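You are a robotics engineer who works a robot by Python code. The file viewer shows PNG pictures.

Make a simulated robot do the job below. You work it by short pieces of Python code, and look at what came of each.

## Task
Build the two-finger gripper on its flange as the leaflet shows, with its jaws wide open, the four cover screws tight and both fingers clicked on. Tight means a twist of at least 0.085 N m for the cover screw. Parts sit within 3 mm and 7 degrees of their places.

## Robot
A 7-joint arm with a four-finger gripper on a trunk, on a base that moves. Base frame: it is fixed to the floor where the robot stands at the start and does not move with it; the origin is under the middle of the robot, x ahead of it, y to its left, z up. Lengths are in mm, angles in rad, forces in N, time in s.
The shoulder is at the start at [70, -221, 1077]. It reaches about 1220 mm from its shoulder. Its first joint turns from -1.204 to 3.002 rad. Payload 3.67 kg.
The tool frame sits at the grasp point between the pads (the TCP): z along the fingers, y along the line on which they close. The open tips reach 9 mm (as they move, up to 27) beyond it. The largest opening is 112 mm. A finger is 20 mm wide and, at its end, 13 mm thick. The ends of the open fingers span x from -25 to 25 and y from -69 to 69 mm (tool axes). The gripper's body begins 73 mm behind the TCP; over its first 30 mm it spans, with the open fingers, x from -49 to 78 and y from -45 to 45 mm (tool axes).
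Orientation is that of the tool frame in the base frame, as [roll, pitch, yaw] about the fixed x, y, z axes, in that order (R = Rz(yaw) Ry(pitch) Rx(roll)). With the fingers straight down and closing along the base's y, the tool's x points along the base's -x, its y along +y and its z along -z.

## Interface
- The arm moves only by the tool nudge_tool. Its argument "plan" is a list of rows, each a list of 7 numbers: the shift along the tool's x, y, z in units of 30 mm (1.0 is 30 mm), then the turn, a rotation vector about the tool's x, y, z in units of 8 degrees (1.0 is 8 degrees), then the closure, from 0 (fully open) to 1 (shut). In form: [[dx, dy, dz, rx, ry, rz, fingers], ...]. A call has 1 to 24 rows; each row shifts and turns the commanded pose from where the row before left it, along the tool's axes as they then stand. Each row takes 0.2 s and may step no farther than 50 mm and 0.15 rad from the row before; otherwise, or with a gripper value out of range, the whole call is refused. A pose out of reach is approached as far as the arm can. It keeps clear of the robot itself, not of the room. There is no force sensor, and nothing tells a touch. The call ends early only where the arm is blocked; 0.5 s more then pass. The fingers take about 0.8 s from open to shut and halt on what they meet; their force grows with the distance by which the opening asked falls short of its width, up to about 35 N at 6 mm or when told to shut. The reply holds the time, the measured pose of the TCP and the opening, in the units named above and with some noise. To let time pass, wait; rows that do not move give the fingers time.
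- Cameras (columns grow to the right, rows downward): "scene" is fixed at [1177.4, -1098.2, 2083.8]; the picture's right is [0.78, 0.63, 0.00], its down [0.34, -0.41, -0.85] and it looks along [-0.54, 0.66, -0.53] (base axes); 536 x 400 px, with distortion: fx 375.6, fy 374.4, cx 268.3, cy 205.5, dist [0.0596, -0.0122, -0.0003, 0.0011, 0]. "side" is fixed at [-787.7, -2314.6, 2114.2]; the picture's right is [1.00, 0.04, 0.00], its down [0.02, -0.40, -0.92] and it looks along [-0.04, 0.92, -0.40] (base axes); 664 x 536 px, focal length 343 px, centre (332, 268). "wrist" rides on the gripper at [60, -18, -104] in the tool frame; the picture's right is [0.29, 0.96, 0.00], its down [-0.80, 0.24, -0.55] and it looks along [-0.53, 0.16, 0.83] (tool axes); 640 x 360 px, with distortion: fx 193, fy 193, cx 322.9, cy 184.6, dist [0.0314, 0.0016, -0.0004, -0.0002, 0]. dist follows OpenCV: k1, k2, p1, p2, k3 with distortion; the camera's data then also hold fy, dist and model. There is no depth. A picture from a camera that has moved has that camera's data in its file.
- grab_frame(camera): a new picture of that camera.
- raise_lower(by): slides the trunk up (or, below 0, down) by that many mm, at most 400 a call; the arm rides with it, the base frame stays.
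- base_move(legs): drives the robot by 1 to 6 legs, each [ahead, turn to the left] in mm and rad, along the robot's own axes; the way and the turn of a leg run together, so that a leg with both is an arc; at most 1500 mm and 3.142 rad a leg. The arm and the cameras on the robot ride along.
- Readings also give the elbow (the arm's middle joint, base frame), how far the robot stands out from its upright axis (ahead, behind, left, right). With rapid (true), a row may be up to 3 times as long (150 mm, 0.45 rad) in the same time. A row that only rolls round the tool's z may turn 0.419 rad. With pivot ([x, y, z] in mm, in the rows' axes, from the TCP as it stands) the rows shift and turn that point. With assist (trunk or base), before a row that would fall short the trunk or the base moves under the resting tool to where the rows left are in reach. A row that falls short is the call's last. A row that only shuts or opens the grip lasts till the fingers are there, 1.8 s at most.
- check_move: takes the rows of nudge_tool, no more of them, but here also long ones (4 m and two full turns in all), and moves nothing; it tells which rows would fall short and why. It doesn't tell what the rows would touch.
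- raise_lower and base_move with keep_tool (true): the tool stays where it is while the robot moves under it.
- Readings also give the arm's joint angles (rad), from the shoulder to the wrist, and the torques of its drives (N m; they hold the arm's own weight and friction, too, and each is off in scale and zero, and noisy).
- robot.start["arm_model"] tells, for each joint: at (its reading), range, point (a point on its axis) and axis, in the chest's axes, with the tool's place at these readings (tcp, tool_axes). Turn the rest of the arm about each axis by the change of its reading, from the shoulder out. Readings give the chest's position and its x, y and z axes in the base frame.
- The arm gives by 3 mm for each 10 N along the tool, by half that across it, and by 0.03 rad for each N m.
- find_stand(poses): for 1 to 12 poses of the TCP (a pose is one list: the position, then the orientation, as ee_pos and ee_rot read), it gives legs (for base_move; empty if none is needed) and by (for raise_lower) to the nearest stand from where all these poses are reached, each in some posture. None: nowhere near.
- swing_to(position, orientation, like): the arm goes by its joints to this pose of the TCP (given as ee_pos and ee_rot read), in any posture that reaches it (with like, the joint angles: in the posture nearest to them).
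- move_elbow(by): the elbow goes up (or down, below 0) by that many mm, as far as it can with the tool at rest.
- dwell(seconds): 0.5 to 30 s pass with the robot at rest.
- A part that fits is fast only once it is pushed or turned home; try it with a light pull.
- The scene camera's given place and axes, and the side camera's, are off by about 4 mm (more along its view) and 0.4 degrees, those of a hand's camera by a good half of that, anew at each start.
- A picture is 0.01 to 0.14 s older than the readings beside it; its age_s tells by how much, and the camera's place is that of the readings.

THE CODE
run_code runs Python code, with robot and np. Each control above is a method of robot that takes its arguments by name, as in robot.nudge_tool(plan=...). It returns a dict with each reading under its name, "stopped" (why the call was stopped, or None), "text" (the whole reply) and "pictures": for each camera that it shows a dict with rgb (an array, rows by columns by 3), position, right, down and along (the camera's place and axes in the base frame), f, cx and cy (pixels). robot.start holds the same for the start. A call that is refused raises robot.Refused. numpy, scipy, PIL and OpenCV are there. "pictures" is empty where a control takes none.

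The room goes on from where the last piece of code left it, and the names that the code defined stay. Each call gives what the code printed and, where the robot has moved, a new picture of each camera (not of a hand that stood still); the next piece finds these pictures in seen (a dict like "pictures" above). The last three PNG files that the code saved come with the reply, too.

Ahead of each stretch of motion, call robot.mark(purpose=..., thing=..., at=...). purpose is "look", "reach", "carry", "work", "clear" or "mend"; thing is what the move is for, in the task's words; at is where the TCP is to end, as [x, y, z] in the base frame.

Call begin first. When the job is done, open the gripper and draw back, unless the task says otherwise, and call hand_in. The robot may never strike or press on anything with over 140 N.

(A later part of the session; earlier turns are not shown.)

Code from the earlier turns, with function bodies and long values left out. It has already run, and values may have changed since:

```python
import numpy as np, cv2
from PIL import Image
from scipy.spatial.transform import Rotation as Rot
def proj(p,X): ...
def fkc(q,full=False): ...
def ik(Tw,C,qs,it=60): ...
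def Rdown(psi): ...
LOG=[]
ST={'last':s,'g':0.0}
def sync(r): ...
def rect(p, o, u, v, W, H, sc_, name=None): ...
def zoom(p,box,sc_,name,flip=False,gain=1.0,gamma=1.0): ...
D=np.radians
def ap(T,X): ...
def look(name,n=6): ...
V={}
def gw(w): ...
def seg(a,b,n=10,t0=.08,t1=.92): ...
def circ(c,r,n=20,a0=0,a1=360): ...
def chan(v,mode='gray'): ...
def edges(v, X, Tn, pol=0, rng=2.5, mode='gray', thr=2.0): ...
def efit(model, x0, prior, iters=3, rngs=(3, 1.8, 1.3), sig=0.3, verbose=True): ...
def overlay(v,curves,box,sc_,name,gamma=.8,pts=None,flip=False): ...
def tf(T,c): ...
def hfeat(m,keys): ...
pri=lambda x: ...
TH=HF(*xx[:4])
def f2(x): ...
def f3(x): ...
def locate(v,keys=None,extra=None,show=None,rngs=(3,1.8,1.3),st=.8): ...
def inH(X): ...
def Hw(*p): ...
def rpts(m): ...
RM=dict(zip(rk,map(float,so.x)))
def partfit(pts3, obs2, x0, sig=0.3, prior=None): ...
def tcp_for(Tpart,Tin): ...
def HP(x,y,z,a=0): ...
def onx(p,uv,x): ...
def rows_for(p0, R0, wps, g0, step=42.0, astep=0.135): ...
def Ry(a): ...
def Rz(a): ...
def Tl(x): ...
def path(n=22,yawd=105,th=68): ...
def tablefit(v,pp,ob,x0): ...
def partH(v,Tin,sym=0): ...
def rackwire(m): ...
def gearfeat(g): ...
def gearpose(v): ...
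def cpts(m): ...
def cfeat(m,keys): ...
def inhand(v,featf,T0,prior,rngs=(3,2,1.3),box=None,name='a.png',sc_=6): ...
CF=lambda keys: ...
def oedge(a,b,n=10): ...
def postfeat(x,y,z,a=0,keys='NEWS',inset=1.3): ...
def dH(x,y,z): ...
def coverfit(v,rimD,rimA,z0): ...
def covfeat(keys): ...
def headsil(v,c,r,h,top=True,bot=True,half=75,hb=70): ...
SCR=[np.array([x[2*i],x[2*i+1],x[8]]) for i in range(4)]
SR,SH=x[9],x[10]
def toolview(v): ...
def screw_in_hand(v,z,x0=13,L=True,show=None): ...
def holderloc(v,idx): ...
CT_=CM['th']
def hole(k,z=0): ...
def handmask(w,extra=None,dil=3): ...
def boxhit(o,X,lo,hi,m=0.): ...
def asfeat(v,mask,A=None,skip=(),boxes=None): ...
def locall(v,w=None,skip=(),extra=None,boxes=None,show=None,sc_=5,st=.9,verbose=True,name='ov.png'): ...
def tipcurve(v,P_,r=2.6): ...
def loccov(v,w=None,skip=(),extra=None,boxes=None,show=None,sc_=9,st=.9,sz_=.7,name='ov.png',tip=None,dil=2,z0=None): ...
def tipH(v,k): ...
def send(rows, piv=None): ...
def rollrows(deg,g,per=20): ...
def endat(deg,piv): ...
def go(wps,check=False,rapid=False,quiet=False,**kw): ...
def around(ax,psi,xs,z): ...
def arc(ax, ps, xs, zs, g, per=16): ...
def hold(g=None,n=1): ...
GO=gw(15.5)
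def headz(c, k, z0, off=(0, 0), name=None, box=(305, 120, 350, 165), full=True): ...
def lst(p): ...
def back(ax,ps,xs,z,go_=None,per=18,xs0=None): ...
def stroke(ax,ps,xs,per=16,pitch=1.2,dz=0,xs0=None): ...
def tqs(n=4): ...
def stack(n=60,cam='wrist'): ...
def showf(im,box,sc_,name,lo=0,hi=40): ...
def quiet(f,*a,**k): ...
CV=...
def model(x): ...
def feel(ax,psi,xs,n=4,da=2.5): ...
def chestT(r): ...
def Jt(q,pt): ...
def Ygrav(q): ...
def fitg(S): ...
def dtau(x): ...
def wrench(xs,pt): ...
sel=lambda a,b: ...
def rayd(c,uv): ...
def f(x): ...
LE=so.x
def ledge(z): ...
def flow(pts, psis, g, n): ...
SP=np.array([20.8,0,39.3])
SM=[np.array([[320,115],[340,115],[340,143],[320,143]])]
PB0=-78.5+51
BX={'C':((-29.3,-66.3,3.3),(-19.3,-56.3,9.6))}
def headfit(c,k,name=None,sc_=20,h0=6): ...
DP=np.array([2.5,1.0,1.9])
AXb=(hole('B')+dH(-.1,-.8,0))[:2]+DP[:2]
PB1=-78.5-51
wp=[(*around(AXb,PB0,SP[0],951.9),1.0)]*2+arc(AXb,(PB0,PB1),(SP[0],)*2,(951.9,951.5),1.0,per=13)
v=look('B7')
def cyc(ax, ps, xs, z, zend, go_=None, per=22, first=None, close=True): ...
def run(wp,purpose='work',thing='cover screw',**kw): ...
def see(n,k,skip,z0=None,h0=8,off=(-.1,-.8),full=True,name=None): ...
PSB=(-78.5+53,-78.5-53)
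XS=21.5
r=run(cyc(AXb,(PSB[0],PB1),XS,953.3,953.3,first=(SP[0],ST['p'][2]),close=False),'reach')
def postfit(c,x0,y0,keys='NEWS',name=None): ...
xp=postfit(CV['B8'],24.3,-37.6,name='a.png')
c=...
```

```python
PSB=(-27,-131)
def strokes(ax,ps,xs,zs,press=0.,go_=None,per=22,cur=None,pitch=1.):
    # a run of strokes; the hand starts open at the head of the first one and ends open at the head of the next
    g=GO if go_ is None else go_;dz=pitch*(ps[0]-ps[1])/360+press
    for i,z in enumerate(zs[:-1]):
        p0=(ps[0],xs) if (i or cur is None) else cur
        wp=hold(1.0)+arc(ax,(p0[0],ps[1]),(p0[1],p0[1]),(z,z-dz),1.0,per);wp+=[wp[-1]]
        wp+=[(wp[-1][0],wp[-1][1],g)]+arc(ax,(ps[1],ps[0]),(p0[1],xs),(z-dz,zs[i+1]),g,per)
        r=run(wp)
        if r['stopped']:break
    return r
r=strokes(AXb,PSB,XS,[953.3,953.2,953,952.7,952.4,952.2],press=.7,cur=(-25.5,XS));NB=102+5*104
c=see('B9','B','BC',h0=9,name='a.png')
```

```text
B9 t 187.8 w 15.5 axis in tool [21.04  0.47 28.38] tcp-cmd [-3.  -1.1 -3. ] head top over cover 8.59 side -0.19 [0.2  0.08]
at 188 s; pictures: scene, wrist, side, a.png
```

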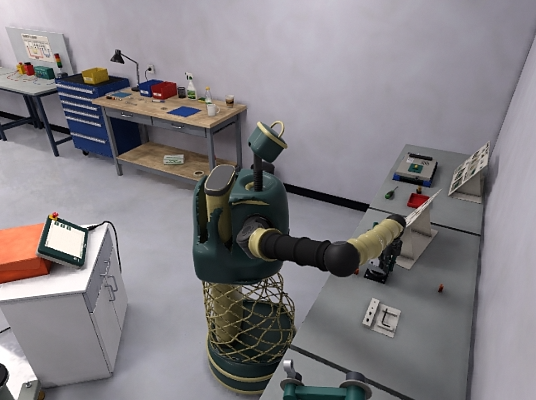

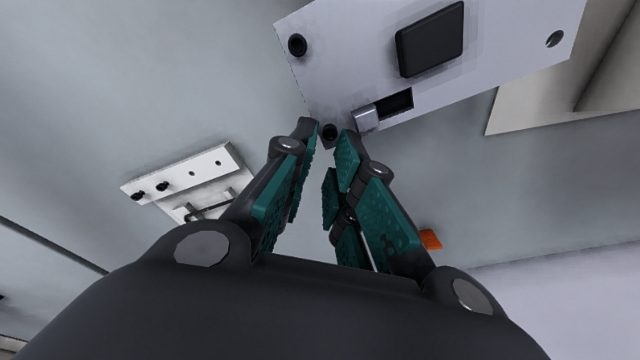

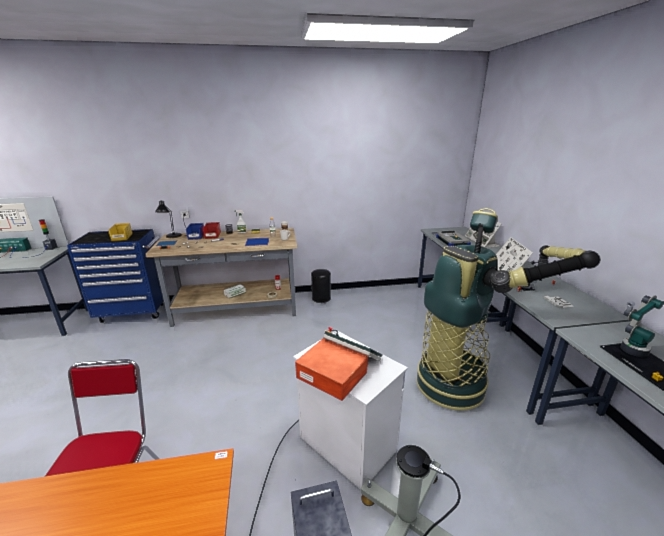

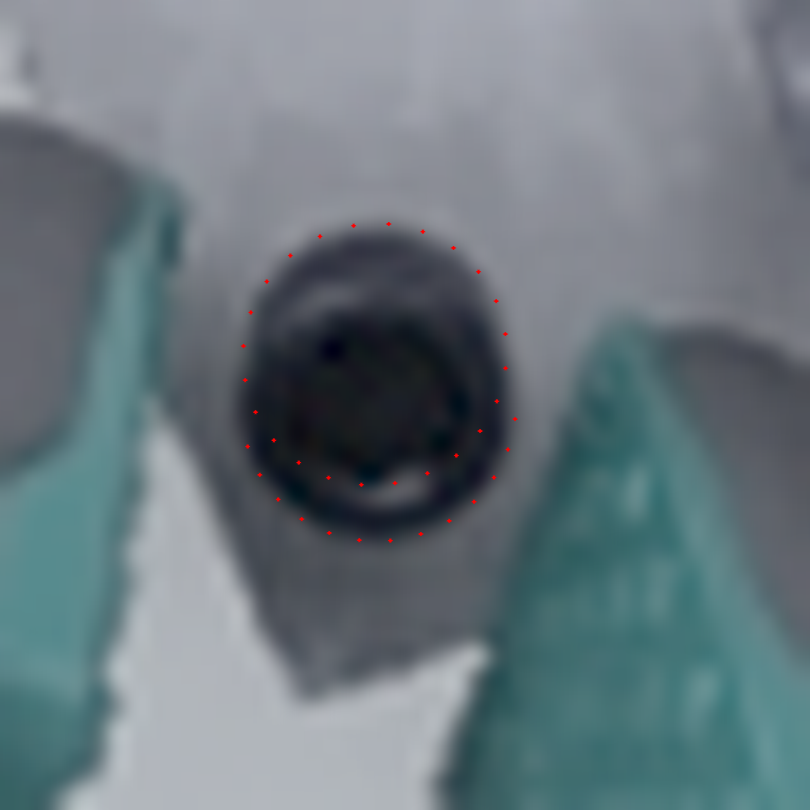

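```python
def crops(ns,k,name,h=7,W=15,sc_=16,lo=0,hi=70):
    ims=[]
    for n in ns:
        c=CV[n];R=c['R'];u=np.cross([0,0,1],R[:,0]);d=-R[:,0].copy();d[2]=0;u=-np.cross(d,[0,0,1])*-1
        u=np.cross([0,0,1.],d)
        im=rect(c,hole(k)+dH(*OFF.get(k,(-.1,-.8)),h)-W/2*(u+d),u,d,W,W,sc_).astype(float).mean(2);ims.append(np.clip((im-lo)/(hi-lo),0,1)**.7*255)
    Image.fromarray(np.hstack(ims).astype(np.uint8)).save(name)
OFF={'B':(-.1,-.8),'C':(-.3,-.9)}
r=strokes(AXb,PSB,XS,[952.2,952.0,951.8,951.5,951.3,951.2,951.1]);NB+=6*104
c=see('B10','B','BC',h0=7)
for i in(11,12):
    r=strokes(AXb,PSB,XS,[ST['p'][2],951.0]);NB+=104
    c=see('B%d'%i,'B','BC',h0=6.5)
print(NB);crops(['B8','B9','B10','B11','B12'],'B','a.png')
```

```text
B10 t 209.6 w 15.6 axis in tool [21.29 -0.47 27.42] tcp-cmd [-2.4 -0.5 -2.9] head top over cover 7.00 side 0.01 [0.21 0.08]
B11 t 213.1 w 15.0 axis in tool [21.15 -0.38 27.52] tcp-cmd [-2.6 -0.5 -2.7] head top over cover 7.04 side -0.20 [0.2  0.08]
B12 t 216.9 w 15.0 axis in tool [20.65 -0.53 27.54] tcp-cmd [-2.8 -0.3 -2.8] head top over cover 6.67 side -0.21 [0.21 0.08]
1454
at 217 s; pictures: scene, wrist, side, a.png
```

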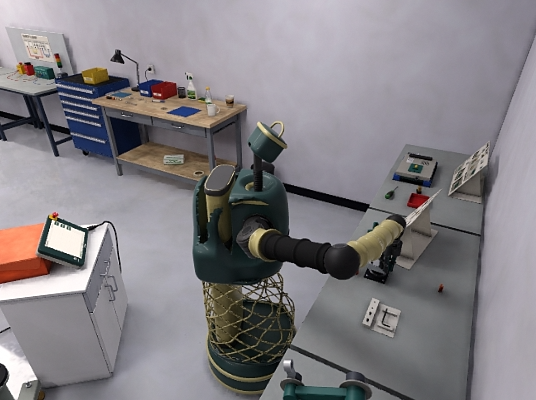

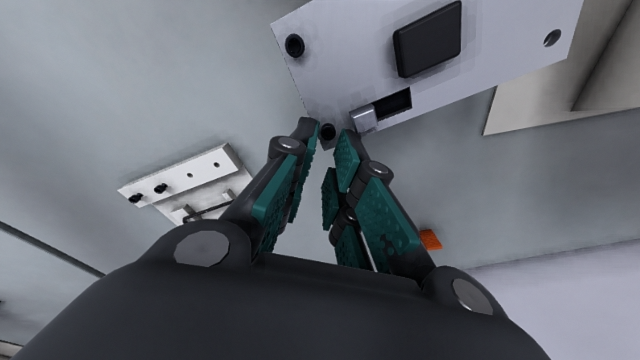

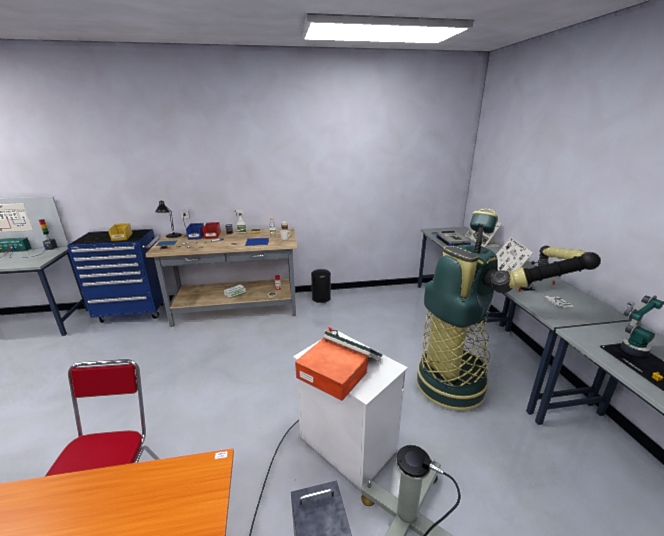

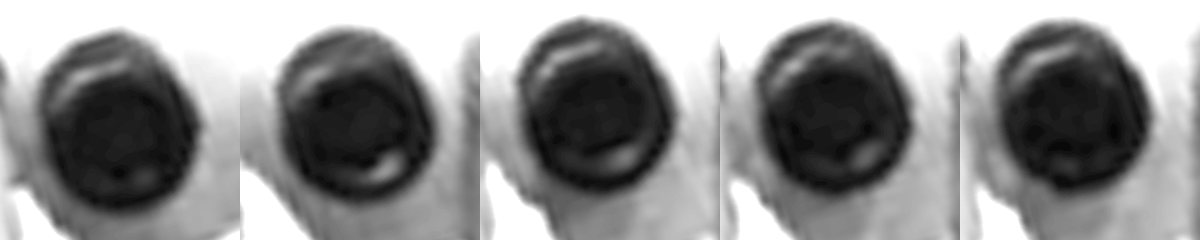

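```python
def see(n,k,skip,z0=None,h0=8,full=True,name=None,nf=12):
    off=OFF[k];v=quiet(look,n,nf);c=quiet(loccov,v,skip=skip,extra=SM,boxes=[BX[j] for j in BX if j!=k],z0=ST['p'][2]-DP[2] if z0 is None else z0);CV[n]=c
    print(n,'t',ST['last']['time_s'],'w',ST['last']['gripper_width'],'axis in tool',(c['R'].T@(hole(k)+dH(*off,0)-c['tcp'])).round(2),'tcp-cmd',(c['tcp']-ST['p']).round(1),end=' ')
    u=proj(c,hole(k)+[0,0,h0])[0].astype(int);headz(c,k,h0,off,name=name,box=(u[0]-22,u[1]-22,u[0]+23,u[1]+23),full=full);return c
for i in(13,14,15):
    r=strokes(AXb,PSB,XS,[ST['p'][2],951.2],pitch=0);NB+=104
    c=see('B%d'%i,'B','BC',h0=6.2)
print(NB);crops(['B11','B12','B13','B14','B15'],'B','a.png',h=6,sc_=20)
```

```text
B13 t 220.8 w 15.7 axis in tool [20.89 -1.05 27.58] tcp-cmd [-2.5  0.3 -2.8] head top over cover 6.33 side -0.23 [0.21 0.08]
B14 t 224.2 w 16.0 axis in tool [21.03 -0.21 27.46] tcp-cmd [-2.7 -0.6 -3. ] head top over cover 6.08 side -0.19 [0.21 0.08]
B15 t 227.9 w 15.1 axis in tool [20.47 -0.99 27.5 ] tcp-cmd [-2.8  0.4 -3. ] head top over cover 5.76 side -0.26 [0.2  0.08]
1766
at 228 s; pictures: scene, wrist, side, a.png
```

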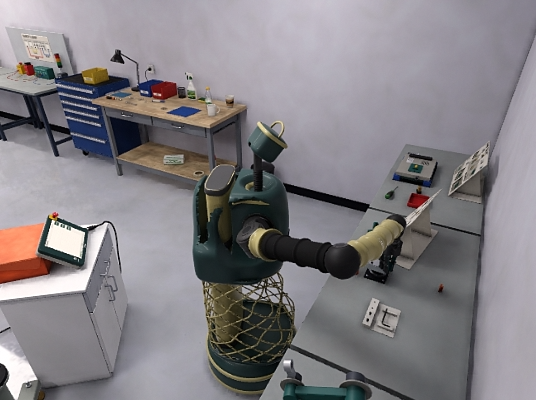

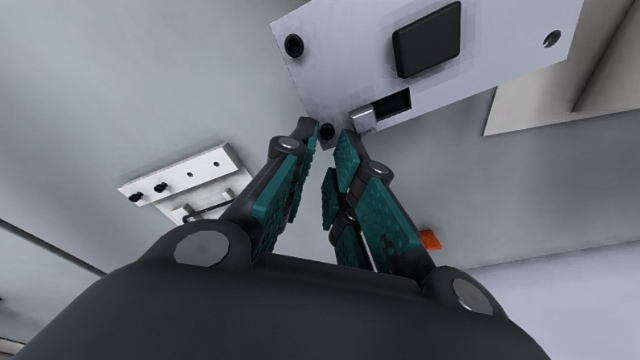

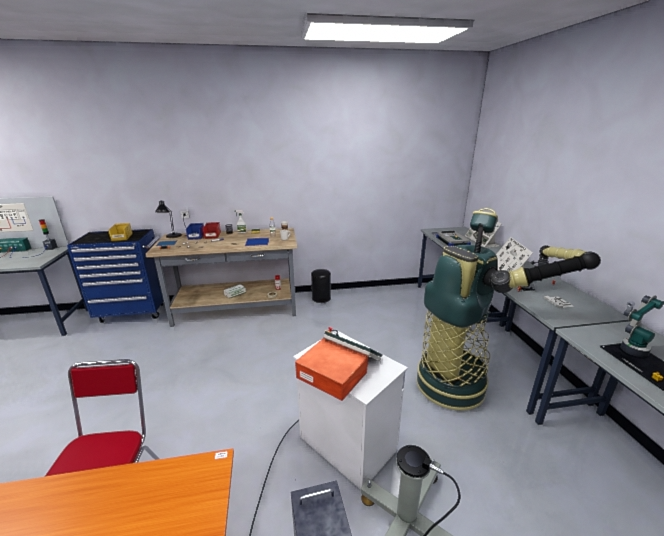

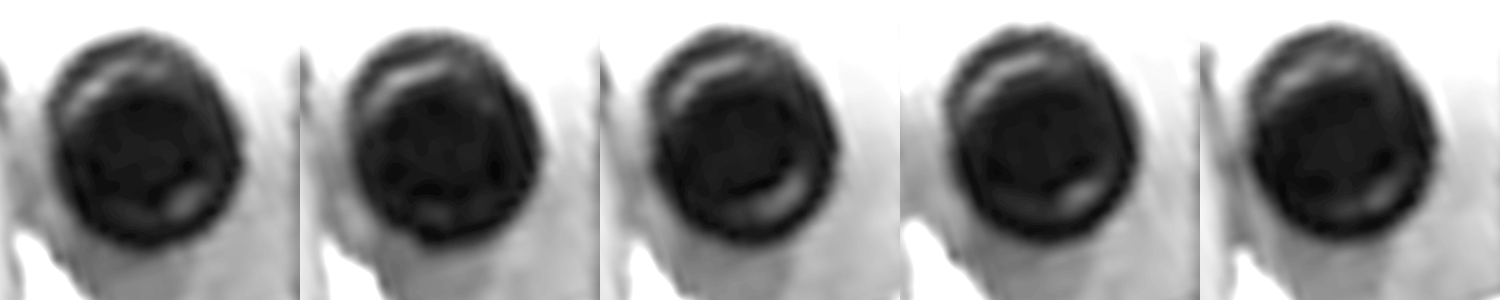

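```python
hs=[5.76]
def lasth(c,k,h0):return quiet(headz,c,k,h0,OFF[k])[0]
for i in(16,17,18):
    r=strokes(AXb,PSB,XS,[ST['p'][2],951.0],pitch=0);NB+=104
    c=see('B%d'%i,'B','BC',h0=5.5);hs.append(lasth(c,'B',5.5))
    if len(hs)>2 and hs[-3]-hs[-1]<.15:break
print(NB,hs);crops(['B14','B15']+['B%d'%j for j in range(16,i+1)],'B','a.png',h=6,sc_=20)
```

```text
B16 t 231.4 w 15.5 axis in tool [21.42 -0.6  27.44] tcp-cmd [-2.3 -0.4 -2.7] head top over cover 5.29 side -0.19 [0.21 0.08]
B17 t 235.0 w 15.5 axis in tool [20.67 -0.56 27.65] tcp-cmd [-2.9 -0.1 -2.6] head top over cover 5.68 side -0.20 [0.21 0.08]
1974 [5.76, np.float64(5.291301099112028), np.float64(5.682399797628539)]
at 235 s; pictures: scene, wrist, side, a.png
```

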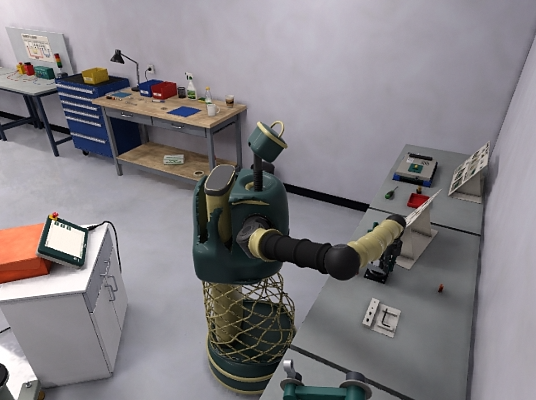

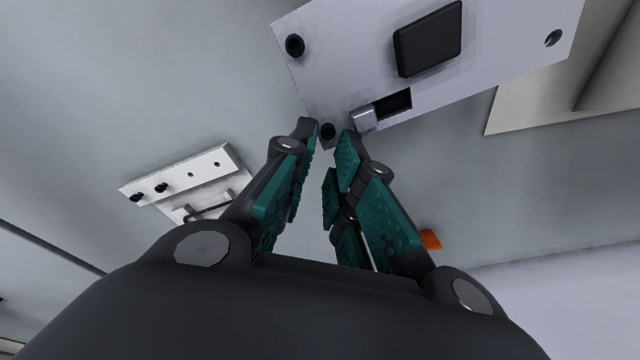

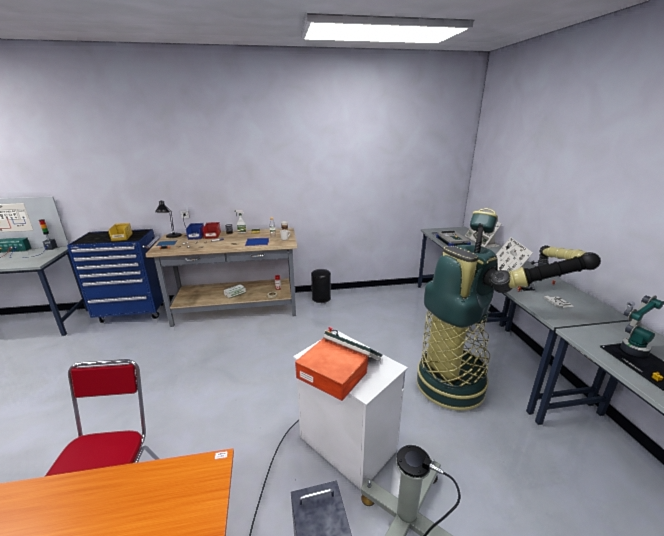

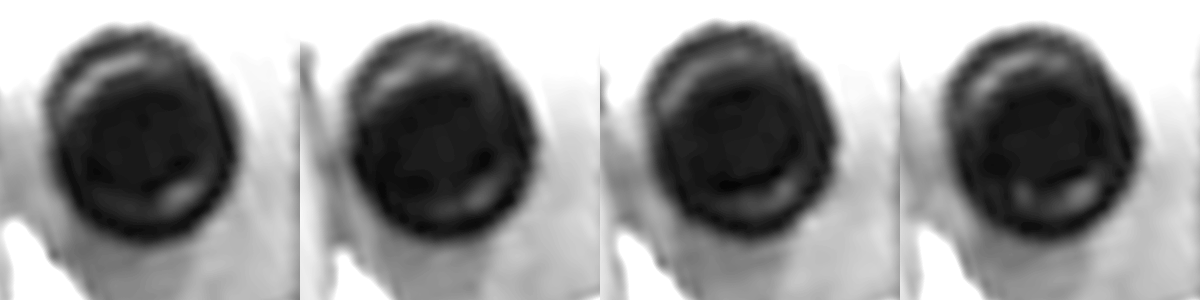

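```python
z=ST['p'][2];wp=hold(1.0)+arc(AXb,PSB,(XS,XS),(z,z),1.0,13)
r=run(wp);print('w',r['gripper_width']);wrench([r],[21,0,24]);NB+=104
r=run(hold(GO)+arc(AXb,(PSB[1],PSB[0]),(XS,XS),(z,z+.3),GO,22),'clear')
c=see('B18','B','BC',h0=5.5);crops(['B15','B16','B17','B18'],'B','a.png',h=6,sc_=20);postfit(c,24.3,-37.6)
```

```text
w 10.0
1 F [-2.5 -2.3  7.6] M [-0.    0.02  0.02] sd [0.74 0.67 1.31 0.08]
B18 t 239.5 w 15.5 axis in tool [19.48 -0.94 27.54] tcp-cmd [-3.7  0.8 -3. ] head top over cover 5.32 side -0.22 [0.2  0.08]
per feature mean px [(-0.29, 6), (-0.0, 5), (None, 0), (None, 0)]
[ 24.21 -37.48  14.98] [0.16 0.09 0.29]
at 240 s; pictures: scene, wrist, side, a.png
```

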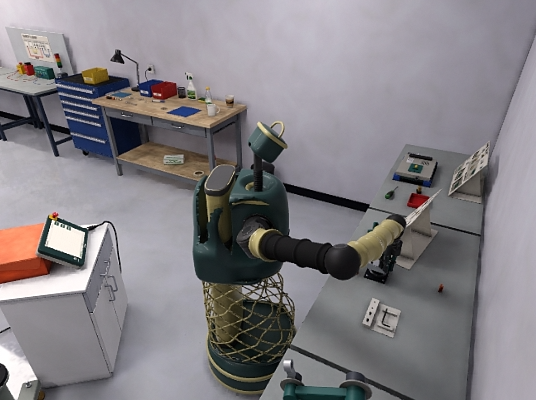

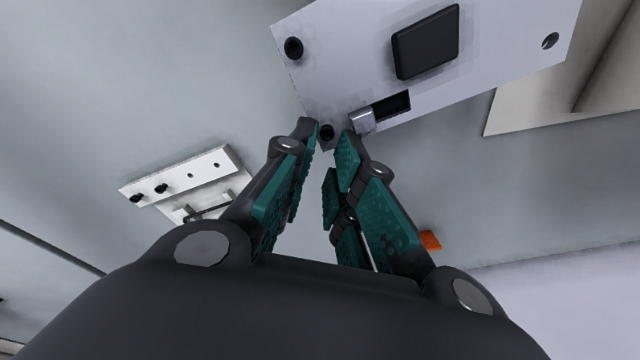

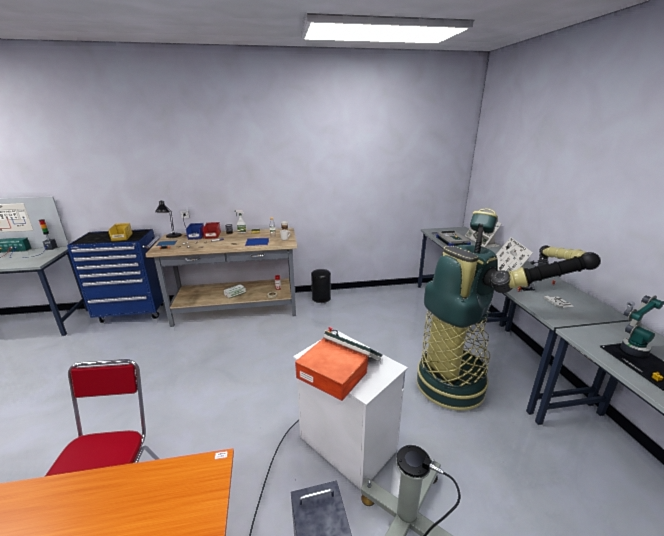

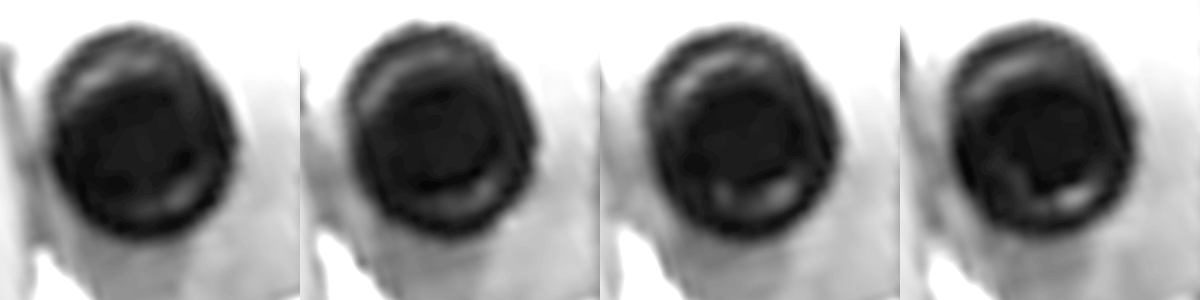

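```python
CHn=chestT(ST['last']);qn=np.array(ST['last']['joint angles'])
def Tof(p,R):T=np.eye(4);T[:3,:3]=R;T[:3,3]=p;return T
pS=np.array([790,150,1010.]);RS=Rdown(D(-45))
qS,e,el=ik(Tof(pS,RS),CHn,qn);print(qS,e,el)
pE,RE=around(SCR[2][:2]+DP[:2],150,21,985)
qE0,e,el=ik(Tof(pE,RE),CHn,qS+[0,0,0,0,0,0,2.8]);print(qE0,e,el)
qE=qE0.copy();qE[4]-=np.pi;qE[5]*=-1;qE[6]-=np.pi;qE,e,el=ik(Tof(pE,RE),CHn,qE);print(qE,e,el)
for t in np.linspace(0,1,9):
    T=CHn@fkc(qS+(qE-qS)*t);u=(pE-pS)/np.linalg.norm(pE-pS);d=T[:3,3]-pS;s_=np.clip(d@u,0,np.linalg.norm(pE-pS));print(round(t,2),T[:3,3].round(0),T[:3,2].round(2),round(np.linalg.norm(d-s_*u)))
# room to the leaflet for strokes at A and D
def boxpts(lo,hi,n=7):
    g=np.stack(np.meshgrid(*[np.linspace(a,b,n) for a,b in zip(lo,hi)]),-1).reshape(-1,3);return g
an=np.linspace(0,2*np.pi,36)
BODY=np.vstack([boxpts((-49,-45,-103),(40,45,-73),12),boxpts((40,-45,-125),(80,15,-73),9),boxpts((-30,-45,-73),(30,45,-25),9),boxpts((-27,-28,-25),(27,28,28),7)]+[np.c_[52*np.cos(an),52*np.sin(an),np.full(36,z)] for z in np.arange(-180,-100,8.)])
def leafd(X):
    u=np.array([LE[2],0,1]);u/=np.linalg.norm(u);nn=np.array([u[2],0,-u[0]]);d=X-[LE[0],433,831]
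    a=d@u;b=d@nn;return np.sqrt(np.maximum(a-305,0)**2+np.maximum(np.maximum(-b,b-6),0)**2+np.maximum(-d[:,1],0)**2).min()
for k,xs in[('D',21.5),('A',-21),('A',-12),('A',12)]:
    out=[]
    for ps in range(-70,231,15):
        p,R=around(hole(k)[:2],ps,xs,949);out.append('%d:%d'%(ps,leafd(p+BODY@R.T)))
    print(k,xs,' '.join(out))
```

```text
[ 2.29  0.94  1.01  2.04  1.95  1.44 -0.85] 6.566646824619727e-07 [ 725.85 -324.55 1279.89]
[2.36 1.17 0.94 2.17 1.87 1.51 1.97] 8.142204032899778e-07 [ 687.41 -424.76 1225.75]
[ 2.36  1.17  0.94  2.17 -1.27 -1.51 -1.17] 4.436455886867386e-07 [ 687.39 -424.75 1225.82]
0.0 [ 790.  150. 1010.] [ 0. -0. -1.] 0
0.12 [ 871.  214. 1038.] [ 0.36  0.35 -0.86] 106
0.25 [ 904.  270. 1107.] [ 0.51  0.67 -0.54] 192
0.38 [ 874.  308. 1174.] [ 0.38  0.9  -0.23] 242
0.5 [ 802.  316. 1199.] [ 0.06  0.99 -0.1 ] 252
0.62 [ 728.  291. 1166.] [-0.27  0.94 -0.23] 219
0.75 [ 693.  232. 1092.] [-0.42  0.72 -0.55] 151
0.88 [ 716.  146. 1018.] [-0.3   0.39 -0.87] 74
1.0 [781.  47. 985.] [ 0. -0. -1.] 0
D 21.5 -70:42 -55:34 -40:30 -25:30 -10:27 5:15 20:8 35:15 50:11 65:15 80:9 95:11 110:11 125:16 140:26 155:30 170:30 185:19 200:22 215:30 230:32
A -21 -70:0 -55:0 -40:0 -25:4 -10:9 5:9 20:8 35:17 50:26 65:30 80:31 95:25 110:15 125:8 140:10 155:12 170:11 185:6 200:0 215:0 230:0
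A -12 -70:0 -55:0 -40:0 -25:3 -10:9 5:9 20:2 35:9 50:17 65:22 80:22 95:16 110:6 125:2 140:10 155:8 170:9 185:7 200:0 215:0 230:0
A 12 -70:15 -55:8 -40:10 -25:8 -10:9 5:8 20:0 35:0 50:0 65:0 80:0 95:0 110:0 125:0 140:0 155:3 170:9 185:7 200:0 215:0 230:0
at 240 s; pictures: none, as the robot has not moved
```

```python
def flipdev(pS,psS,zE,show=False):
    qS,e,el=ik(Tof(np.array(pS,float),Rdown(D(psS))),CHn,qn);pE,RE=around(SCR[2][:2]+DP[:2],150,21,zE)
    q=qE.copy();q,e,el=ik(Tof(pE,RE),CHn,q);o=[];lf=[];zm=[]
    for t in np.linspace(0,1,21):
        T=CHn@fkc(qS+(q-qS)*t);u=(pE-pS)/np.linalg.norm(pE-pS);d=T[:3,3]-pS;s_=np.clip(d@u,0,np.linalg.norm(pE-pS));o.append(np.linalg.norm(d-s_*u));X=ap(T,BODY);lf.append(leafd(X));zm.append(X[:,2].min())
        if show and int(t*20)%2==0:print(T[:3,3].round(0),round(lf[-1]),round(zm[-1]))
    return round(max(o)),round(min(lf)),round(min(zm)),q
for pS in[(765,230,1000),(765,230,1040),(765,230,1070),(770,200,1070),(760,245,1020)]:
    for zE in(920,950):print(pS,zE,flipdev(np.array(pS,float),-35,zE)[:3])
```

```text
(765, 230, 1000) 920 (203, 60, 892)
(765, 230, 1000) 950 (215, 68, 922)
(765, 230, 1040) 920 (199, 73, 892)
(765, 230, 1040) 950 (209, 81, 922)
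(765, 230, 1070) 920 (196, 80, 892)
(765, 230, 1070) 950 (206, 92, 922)
(770, 200, 1070) 920 (204, 91, 892)
(770, 200, 1070) 950 (214, 101, 922)
(760, 245, 1020) 920 (198, 60, 892)
(760, 245, 1020) 950 (209, 70, 922)
at 240 s; pictures: none, as the robot has not moved
```

```python
pS=np.array([765,225,1060.]);dv=flipdev(pS,-35,905,True);print(dv)
pE,RE=around(SCR[2][:2]+DP[:2],150,21,905)
robot.mark(purpose='reach',thing='cover screw',at=lst(pE-DP-[0,0,35]))
if dv[0]<197:
    r=go([(ST['p']+[1,-.5,22],None,None),(pS,Rdown(D(-35)),gw(21))],step=48)
    try:
        r=robot.swing_to(position=lst(pE),orientation=[float(a) for a in Rot.from_matrix(RE).as_euler('xyz')],like=[float(a) for a in dv[3]]);LOG.append(r);print(r['text'])
        ST['last']=r;ST['p'],ST['R']=pE.round(1),RE
        if r['stopped']:sync(r)
    except robot.Refused as e:print('refused',e)
```

```text
[ 765.  225. 1060.] 153 1032
[ 837.  267. 1064.] 130 1024
[ 883.  306. 1096.] 128 1051
[ 891.  336. 1139.] 119 1093
[ 862.  352. 1170.] 100 1101
[ 808.  350. 1172.] 78 1092
[ 751.  327. 1138.] 81 1069
[ 711.  280. 1076.] 115 1036
[ 703.  214. 1002.] 172 960
[730. 133. 939.] 256 900
[781.  47. 905.] 324 877
(194, 75, 877, array([ 2.27,  1.17,  0.88,  2.2 , -1.39, -1.4 , -1.15]))
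3 rows; err [-2.   1.9 -2.2] rot err [ 0.61 -0.08  0.01]
t 240.6 pos [ 763.   226.9 1057.8] rot [3.132, -0.005, 2.531] w 20.2 stop None q [2.265, 0.791, 1.115, 1.96, 2.032, 1.456, -0.946] tq [53.96, -10.52, 9.58, -13.87, 0.09, -0.1, 0.23]
time_s: 246.9
ee_pos: [782.4, 47.2, 903.8]
ee_rot: [3.141, 0.004, -0.519]
gripper_width: 20.2
joint angles: [2.325, 1.152, 0.806, 2.197, -1.367, -1.361, -1.161]
joint torques: [42.42, -16.75, 8.26, -8.27, -0.16, -0.46, 0.22]
elbow: [695.0, -414.6, 1219.9]
trunk travel left (down, up): [-525.0, 315.0]
robot x, y, heading: [111.8, 33.6, 0.548]
stands out: [646.0, 280.0, 300.0, 781.0]
chest position: [116.1, 32.1, 1074.9]
chest axes: [[0.8531, 0.5218, -0.0003], [-0.5218, 0.853, 0.0008], [0.0007, -0.0005, 1.0]]
at 247 s; pictures: scene, wrist, side
```

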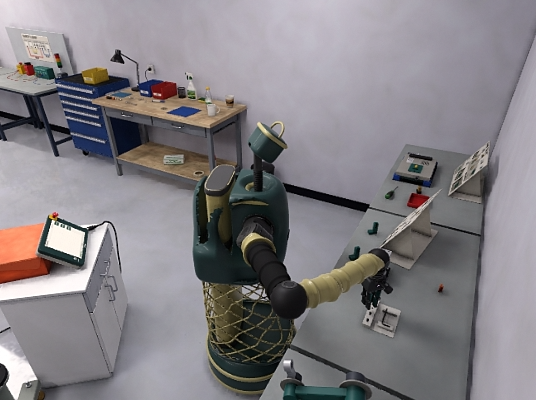

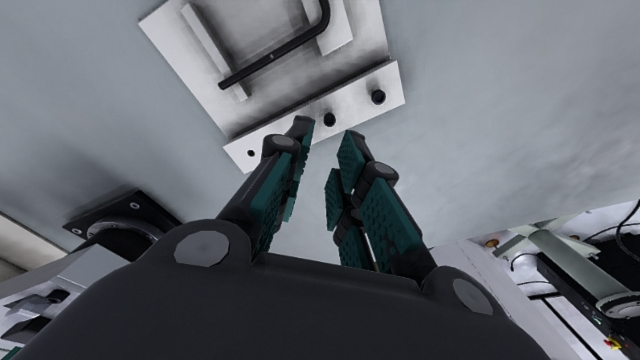

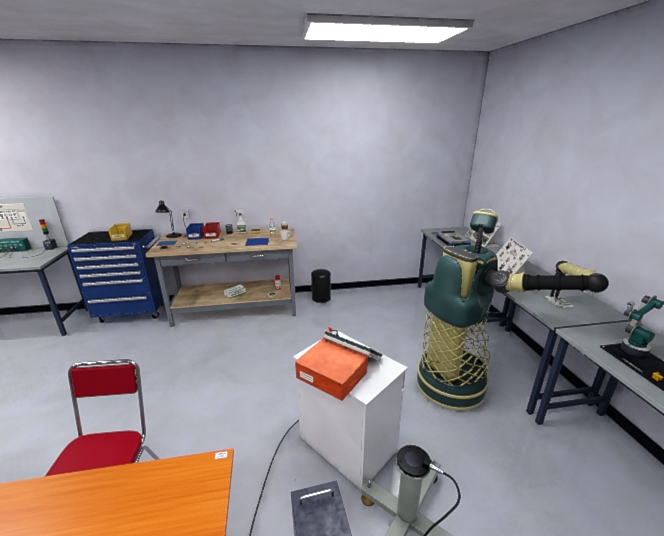

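```python
v=look('D1');c=holderloc(v,[2,3]);st_=c['R'].T@(SCR[2]-c['tcp']);print('screw in tool',st_,'tcp-cmd',c['tcp']-ST['p'])
overlay(c,[circ(SCR[i],SR,16)[0] for i in(2,3)],(280,60,420,160),8,'a.png')
robot.mark(purpose='reach',thing='cover screw',at=lst(c['tcp']-[0,0,st_[2]-21.3]))
dv_=c['R']@(st_-[21,0,21.5])
r=go([(ST['p']+dv_*[1,1,.7],None,None),(ST['p']+dv_,None,None)])
v=look('D2');c=holderloc(v,[2,3]);st_=c['R'].T@(SCR[2]-c['tcp']);print('screw in tool',st_,'tcp-cmd',c['tcp']-ST['p'])
```

```text
D1 cam-tcp [782.67  47.51 903.63] yaw 150.16 tilt [-0.07  0.2 ] | -read [ 0.27  0.31 -0.17] | -cmd [ 1.97  0.41 -1.37]
corr [-1.71 -0.94  1.33] tcp [780.82  46.51 905.03]
screw in tool [19.1   1.8  56.51] tcp-cmd [ 0.12 -0.59  0.03]
2 rows; err [-0.97 -1.59 -0.99] rot err [0.08 0.22 0.26]
t 247.7 pos [777.1  45.  869. ] rot [3.141, 0.004, -0.519] w 20.7 stop None q [2.264, 1.157, 0.792, 2.211, -1.431, -1.314, -1.141] tq [44.17, -15.17, 9.53, -6.24, -0.24, -0.19, 0.28]
D2 cam-tcp [779.15  46.13 868.39] yaw 150.17 tilt [-0.14  0.16] | -read [ 2.05  1.13 -0.61] | -cmd [ 1.08 -0.46 -1.61]
corr [-1.82 -1.25  0.42] tcp [777.25  44.85 868.85]
screw in tool [21.24 -1.51 20.32] tcp-cmd [-0.82 -1.74 -1.14]
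at 248 s; pictures: scene, wrist, side, a.png
```

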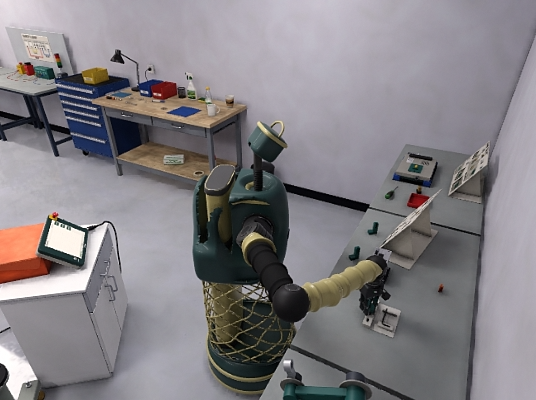

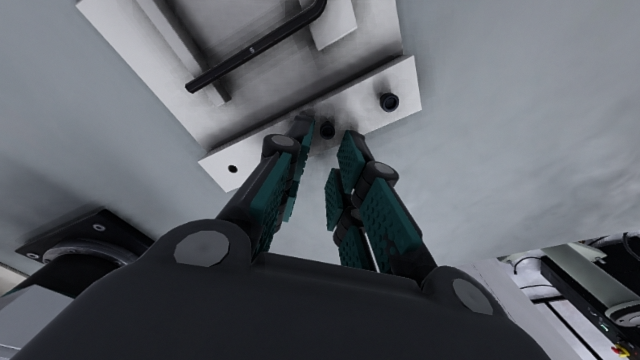

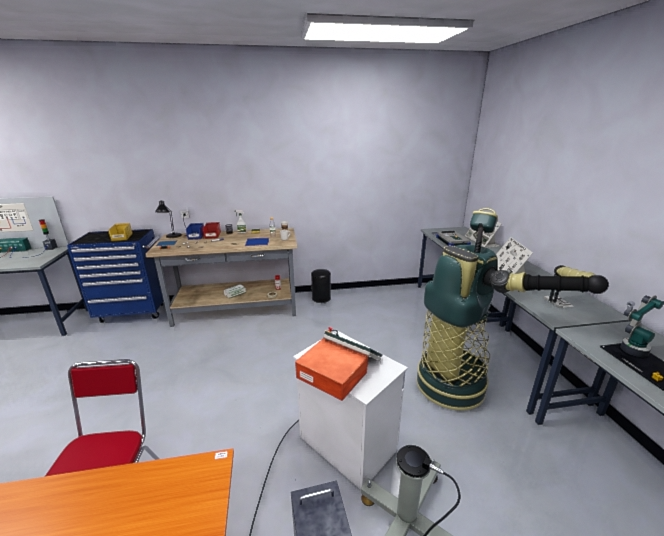

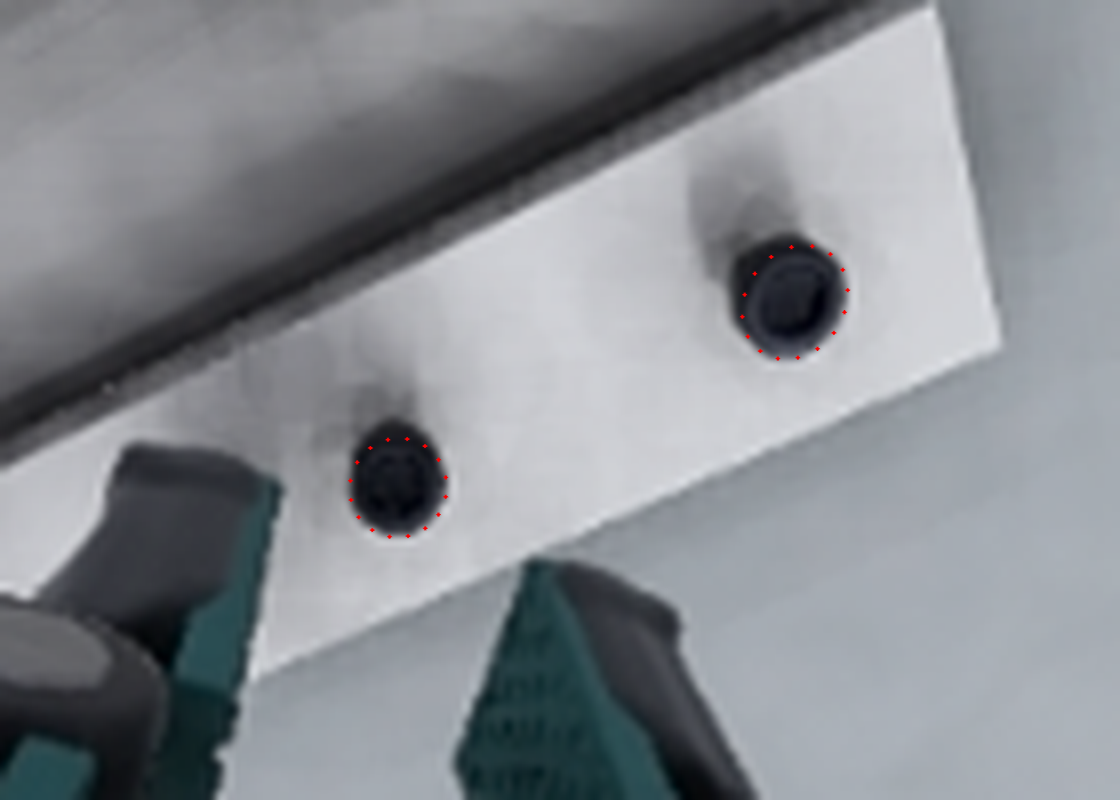

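```python
p1=ST['p']+c['R']@[.2,-1.3,-.6]
r=go([(p1,None,None),(p1,None,None),(p1,None,1.0)])
v=look('D3');c=holderloc(v,[3]);st_=c['R'].T@(SCR[2]-c['tcp']);print('screw in tool',st_)
robot.mark(purpose='carry',thing='cover screw',at=lst(hole('D',33)))
r=go([(ST['p']+[0,0,24],None,None,14)])
v=look('D4');x=screw_in_hand(v,21.0,21,L=False)
overlay(toolview(v),[np.array([x[0],0,21.0+z])+circ((0,0,0),r_,16)[0] for z,r_ in((0,SR),(6,SR),(18.25,2.6))],(308,108,353,153),18,'a.png',gamma=.6)
```

```text
3 rows; err [-0.19 -1.42 -1.19] rot err [0.08 0.22 0.26]
t 248.7 pos [778.7  46.2 869.4] rot [3.141, 0.004, -0.519] w 9.6 stop None q [2.264, 1.154, 0.794, 2.208, -1.428, -1.314, -1.141] tq [43.13, -15.66, 9.8, -6.2, -0.01, -0.17, 0.18]
D3 cam-tcp [780.06  46.75 868.88] yaw 150.15 tilt [-0.02  0.22] | -read [ 1.36  0.55 -0.52] | -cmd [ 1.17 -0.86 -1.71]
corr [-1.71 -0.81  0.82] tcp [778.25  45.91 869.75]
screw in tool [20.88 -0.04 21.24]
2 rows; err [-0.19 -0.22 -0.39] rot err [0.08 0.22 0.26]
t 249.6 pos [778.7  47.4 894.2] rot [3.141, 0.004, -0.519] w 9.6 stop None q [2.302, 1.154, 0.805, 2.206, -1.389, -1.346, -1.148] tq [44.01, -17.19, 9.5, -8.09, 0.05, -0.45, 0.13]
D4 cam-tcp [778.63  47.75 894.08] yaw 150.14 tilt [-0.04  0.16] | -read [-0.07  0.35 -0.12] | -cmd [-0.26  0.13 -0.51]
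per feature mean px [(0.0, 9)]
screw in tool [20.68  0.03 43.  ] [ 0.08  0.09 10.  ]
at 250 s; pictures: scene, wrist, side, a.png
```

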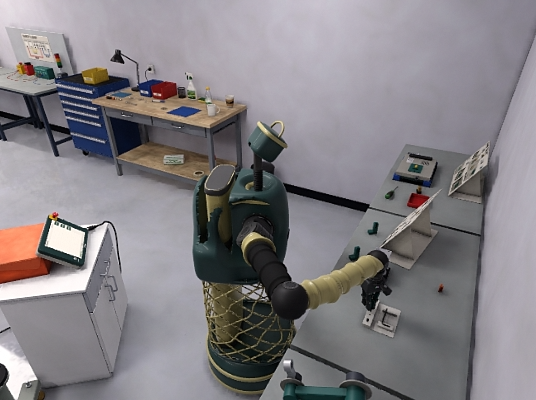

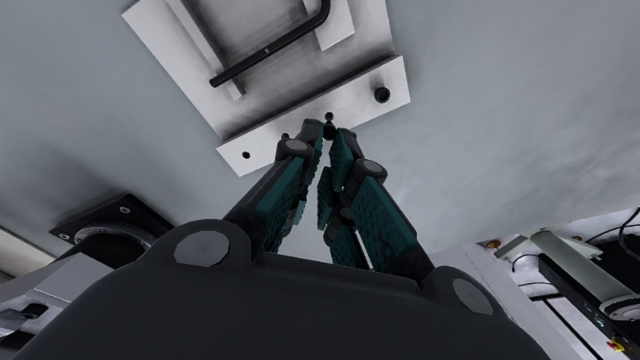

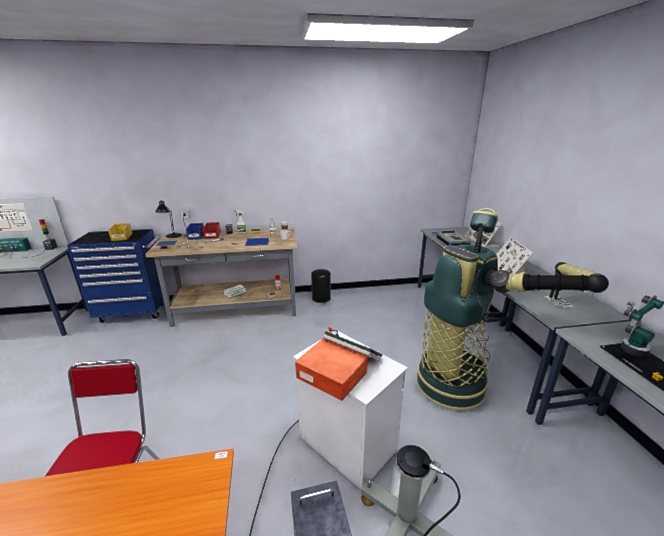

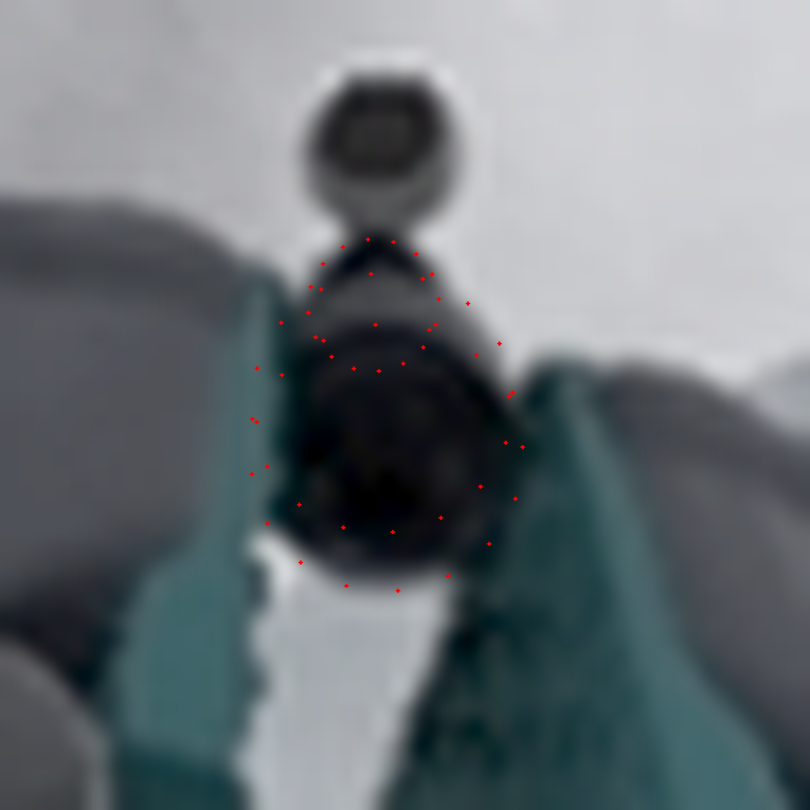

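```python
SP=np.array([20.7,0,39.35]);DP=np.array([.9,1.,1.3]);BX['B']=((18.8,-66.3,3.3),(28.8,-56.3,9.6))
PD0=101.5+50
pg,_=around(hole('D')[:2]+DP[:2],PD0,SP[0],hole('D')[2]+SP[2]+4+DP[2])
wp=flow([[762,115,948],[715,225,981],[662,340,981],pg+[2,-5,10],pg],(150,PD0),1.0,13)
print([lst(w[0]) for w in wp])
robot.mark(purpose='carry',thing='cover screw',at=lst(pg-DP-[0,0,12]))
r=go(wp,step=48)
v=look('D5');c=loccov(v,skip='BCD',extra=SM,boxes=list(BX.values()),show=(250,60,410,170),sc_=8,tip=SP);d=tipH(c,'D')
```

```text
[[774.9, 68.4, 915.6], [769.1, 91.0, 933.9], [762.0, 115.1, 948.0], [752.5, 141.5, 959.9], [740.2, 169.9, 970.7], [726.7, 199.2, 978.5], [713.5, 228.3, 981.0], [699.7, 258.3, 981.0], [685.3, 289.0, 981.0], [671.7, 318.2, 981.0], [660.3, 344.0, 980.9], [650.8, 367.2, 977.6], [646.7, 377.3, 965.5]]
13 rows; err [-0.63  0.19 -2.07] rot err [-0.13  0.07  0.2 ]
t 252.7 pos [646.1 377.5 963.4] rot [3.139, 0.0, -0.494] w 9.6 stop None q [2.187, 0.431, 1.079, 1.951, -1.1, -1.211, -0.806] tq [60.93, -3.98, 8.31, -13.01, -0.01, -0.26, 0.14]
D5 cam-tcp [646.34 377.34 965.24] yaw 151.6 tilt [-0.06 -0.14] | -read [ 0.24 -0.16  1.84] | -cmd [-0.39  0.02 -0.23]
hA:16/-0.1 oBA:7/-0.0 oAD:26/-0.1 oDC:28/-0.0 oCB:4/-0.1 sDn:8/-0.1 sDi:8/0.1 sDo:8/0.2
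corr [-0.76 -1.6  -1.3 ] [-0.02  0.02 -0.02] sd [0.21 0.19 0.13] tcp [645.55 375.72 963.95] yaw 151.58 tilt [-0.08 -0.17] tcp-cmd [-1.17 -1.59 -1.52]
tip [-0.44 -0.61  3.79]
at 253 s; pictures: scene, wrist, side, ov.png
```

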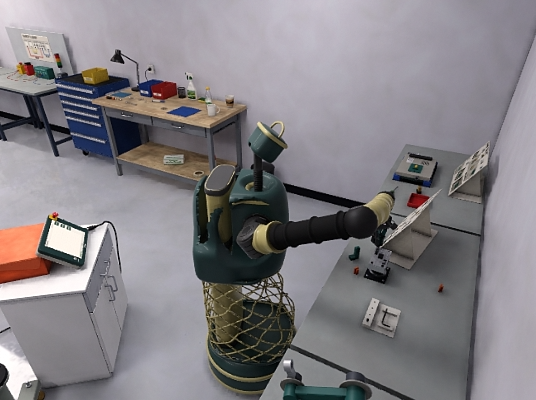

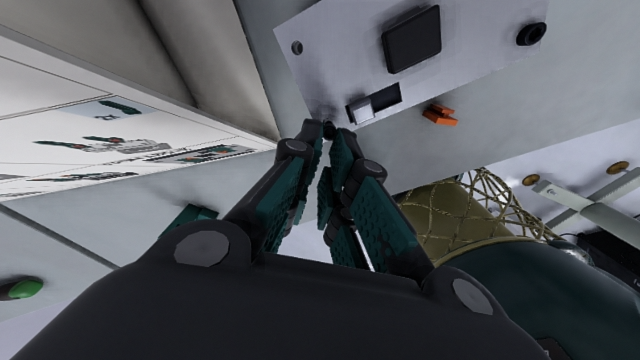

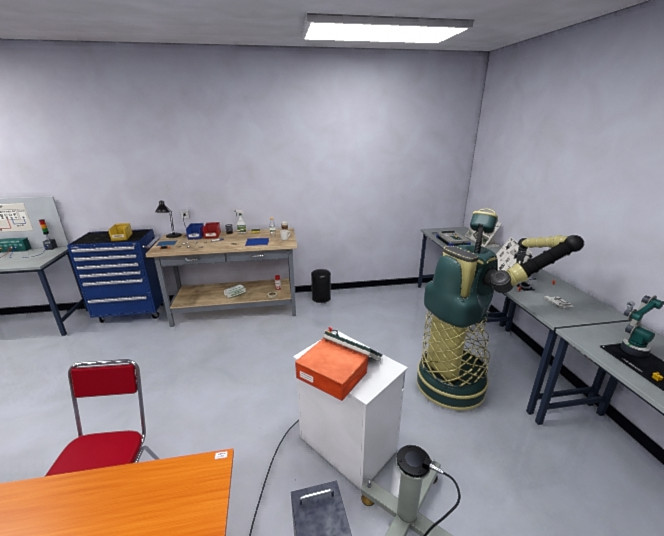

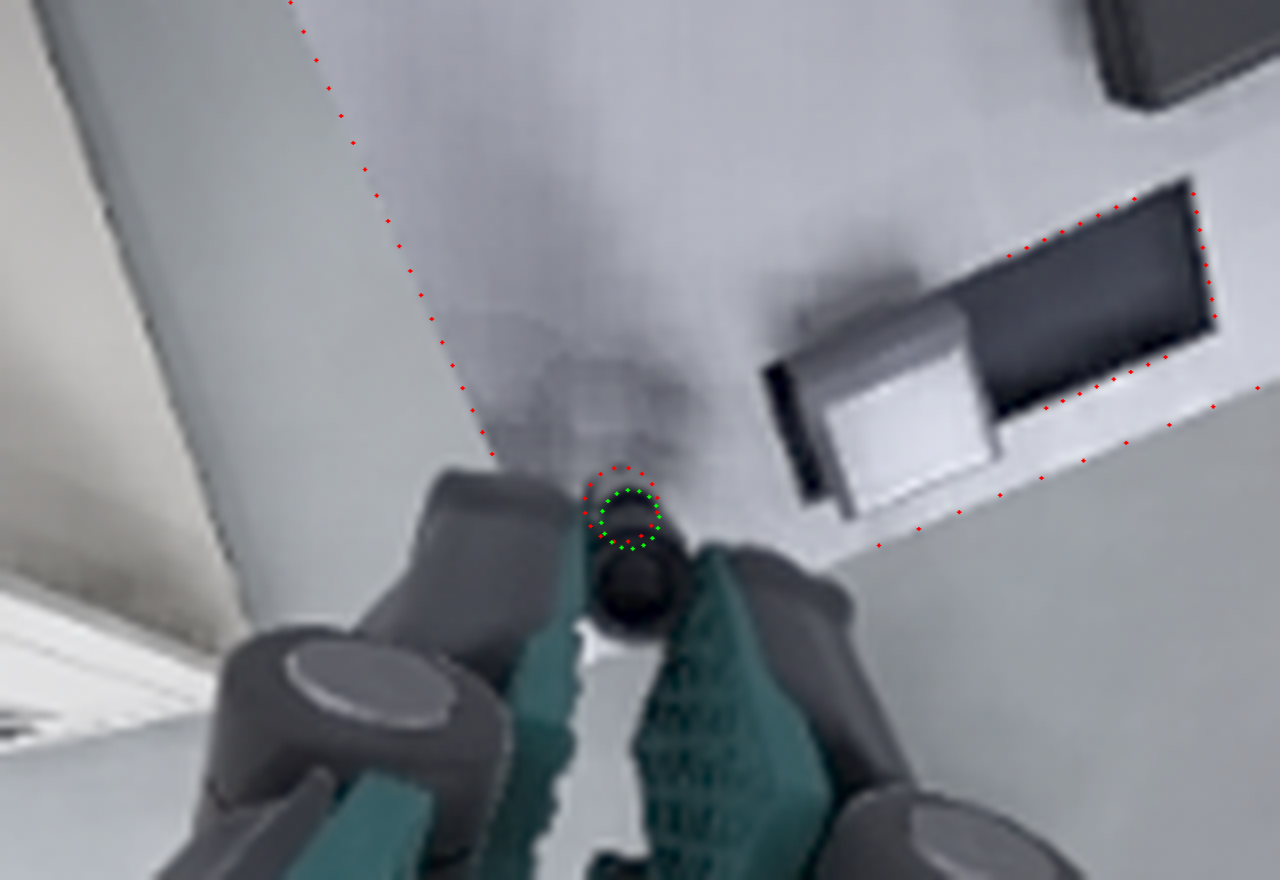

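```python
xp=postfit(c,-24.3,36.,name='a.png')
r=go([(ST['p']+dH(.3,.35,-2.8),None,None),(ST['p']+dH(.3,.35,-8.8),None,None,4)])
v=look('D6');c=loccov(v,skip='BCD',extra=SM,boxes=list(BX.values()),show=(290,95,380,155),sc_=12,tip=SP,z0=ST['p'][2]-1.3);d=tipH(c,'D');wrench([r],[SP[0],0,30]);wrench([LOG[-2]],[SP[0],0,30])
```

```text
per feature mean px [(0.08, 6), (-0.19, 6), (0.08, 6), (-0.23, 6)]
[-24.62  35.65  15.14] [0.1  0.07 0.28]
3 rows; err [ 0.35 -1.11  0.53] rot err [-0.19 -0.03  0.31]
t 253.5 pos [647.3 376.6 957.2] rot [3.139, -0.002, -0.492] w 9.6 stop None q [2.18, 0.428, 1.068, 1.953, -1.108, -1.199, -0.805] tq [59.6, -3.69, 8.67, -13.44, -0.15, -0.14, 0.14]
D6 cam-tcp [647.73 379.29 956.55] yaw 151.73 tilt [ 0.11 -0.15] | -read [ 0.43  2.69 -0.65] | -cmd [ 0.78  1.58 -0.12]
hA:5/0.1 oBA:0/0.0 oAD:10/-0.1 oDC:4/-0.1 oCB:0/0.0 sDn:0/0.0 sDi:0/0.0 sDo:2/0.3
corr [ 0.28 -0.73 -0.82] [-0.02 -0.    0.01] sd [0.22 0.23 0.39] tcp [648.01 378.53 955.73] yaw 151.73 tilt [ 0.11 -0.17] tcp-cmd [ 1.06  0.81 -0.94]
tip [ 2.69  1.67 -4.38]
1 F [ 0.4 -1.   1.4] M [ 0.01  0.   -0.02] sd [0.63 0.68 1.21 0.08]
1 F [ 0.3 -0.1  0.7] M [ 0.01  0.01 -0.04] sd [0.63 0.68 1.21 0.08]
at 254 s; pictures: scene, wrist, side, a.png, ov.png
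```

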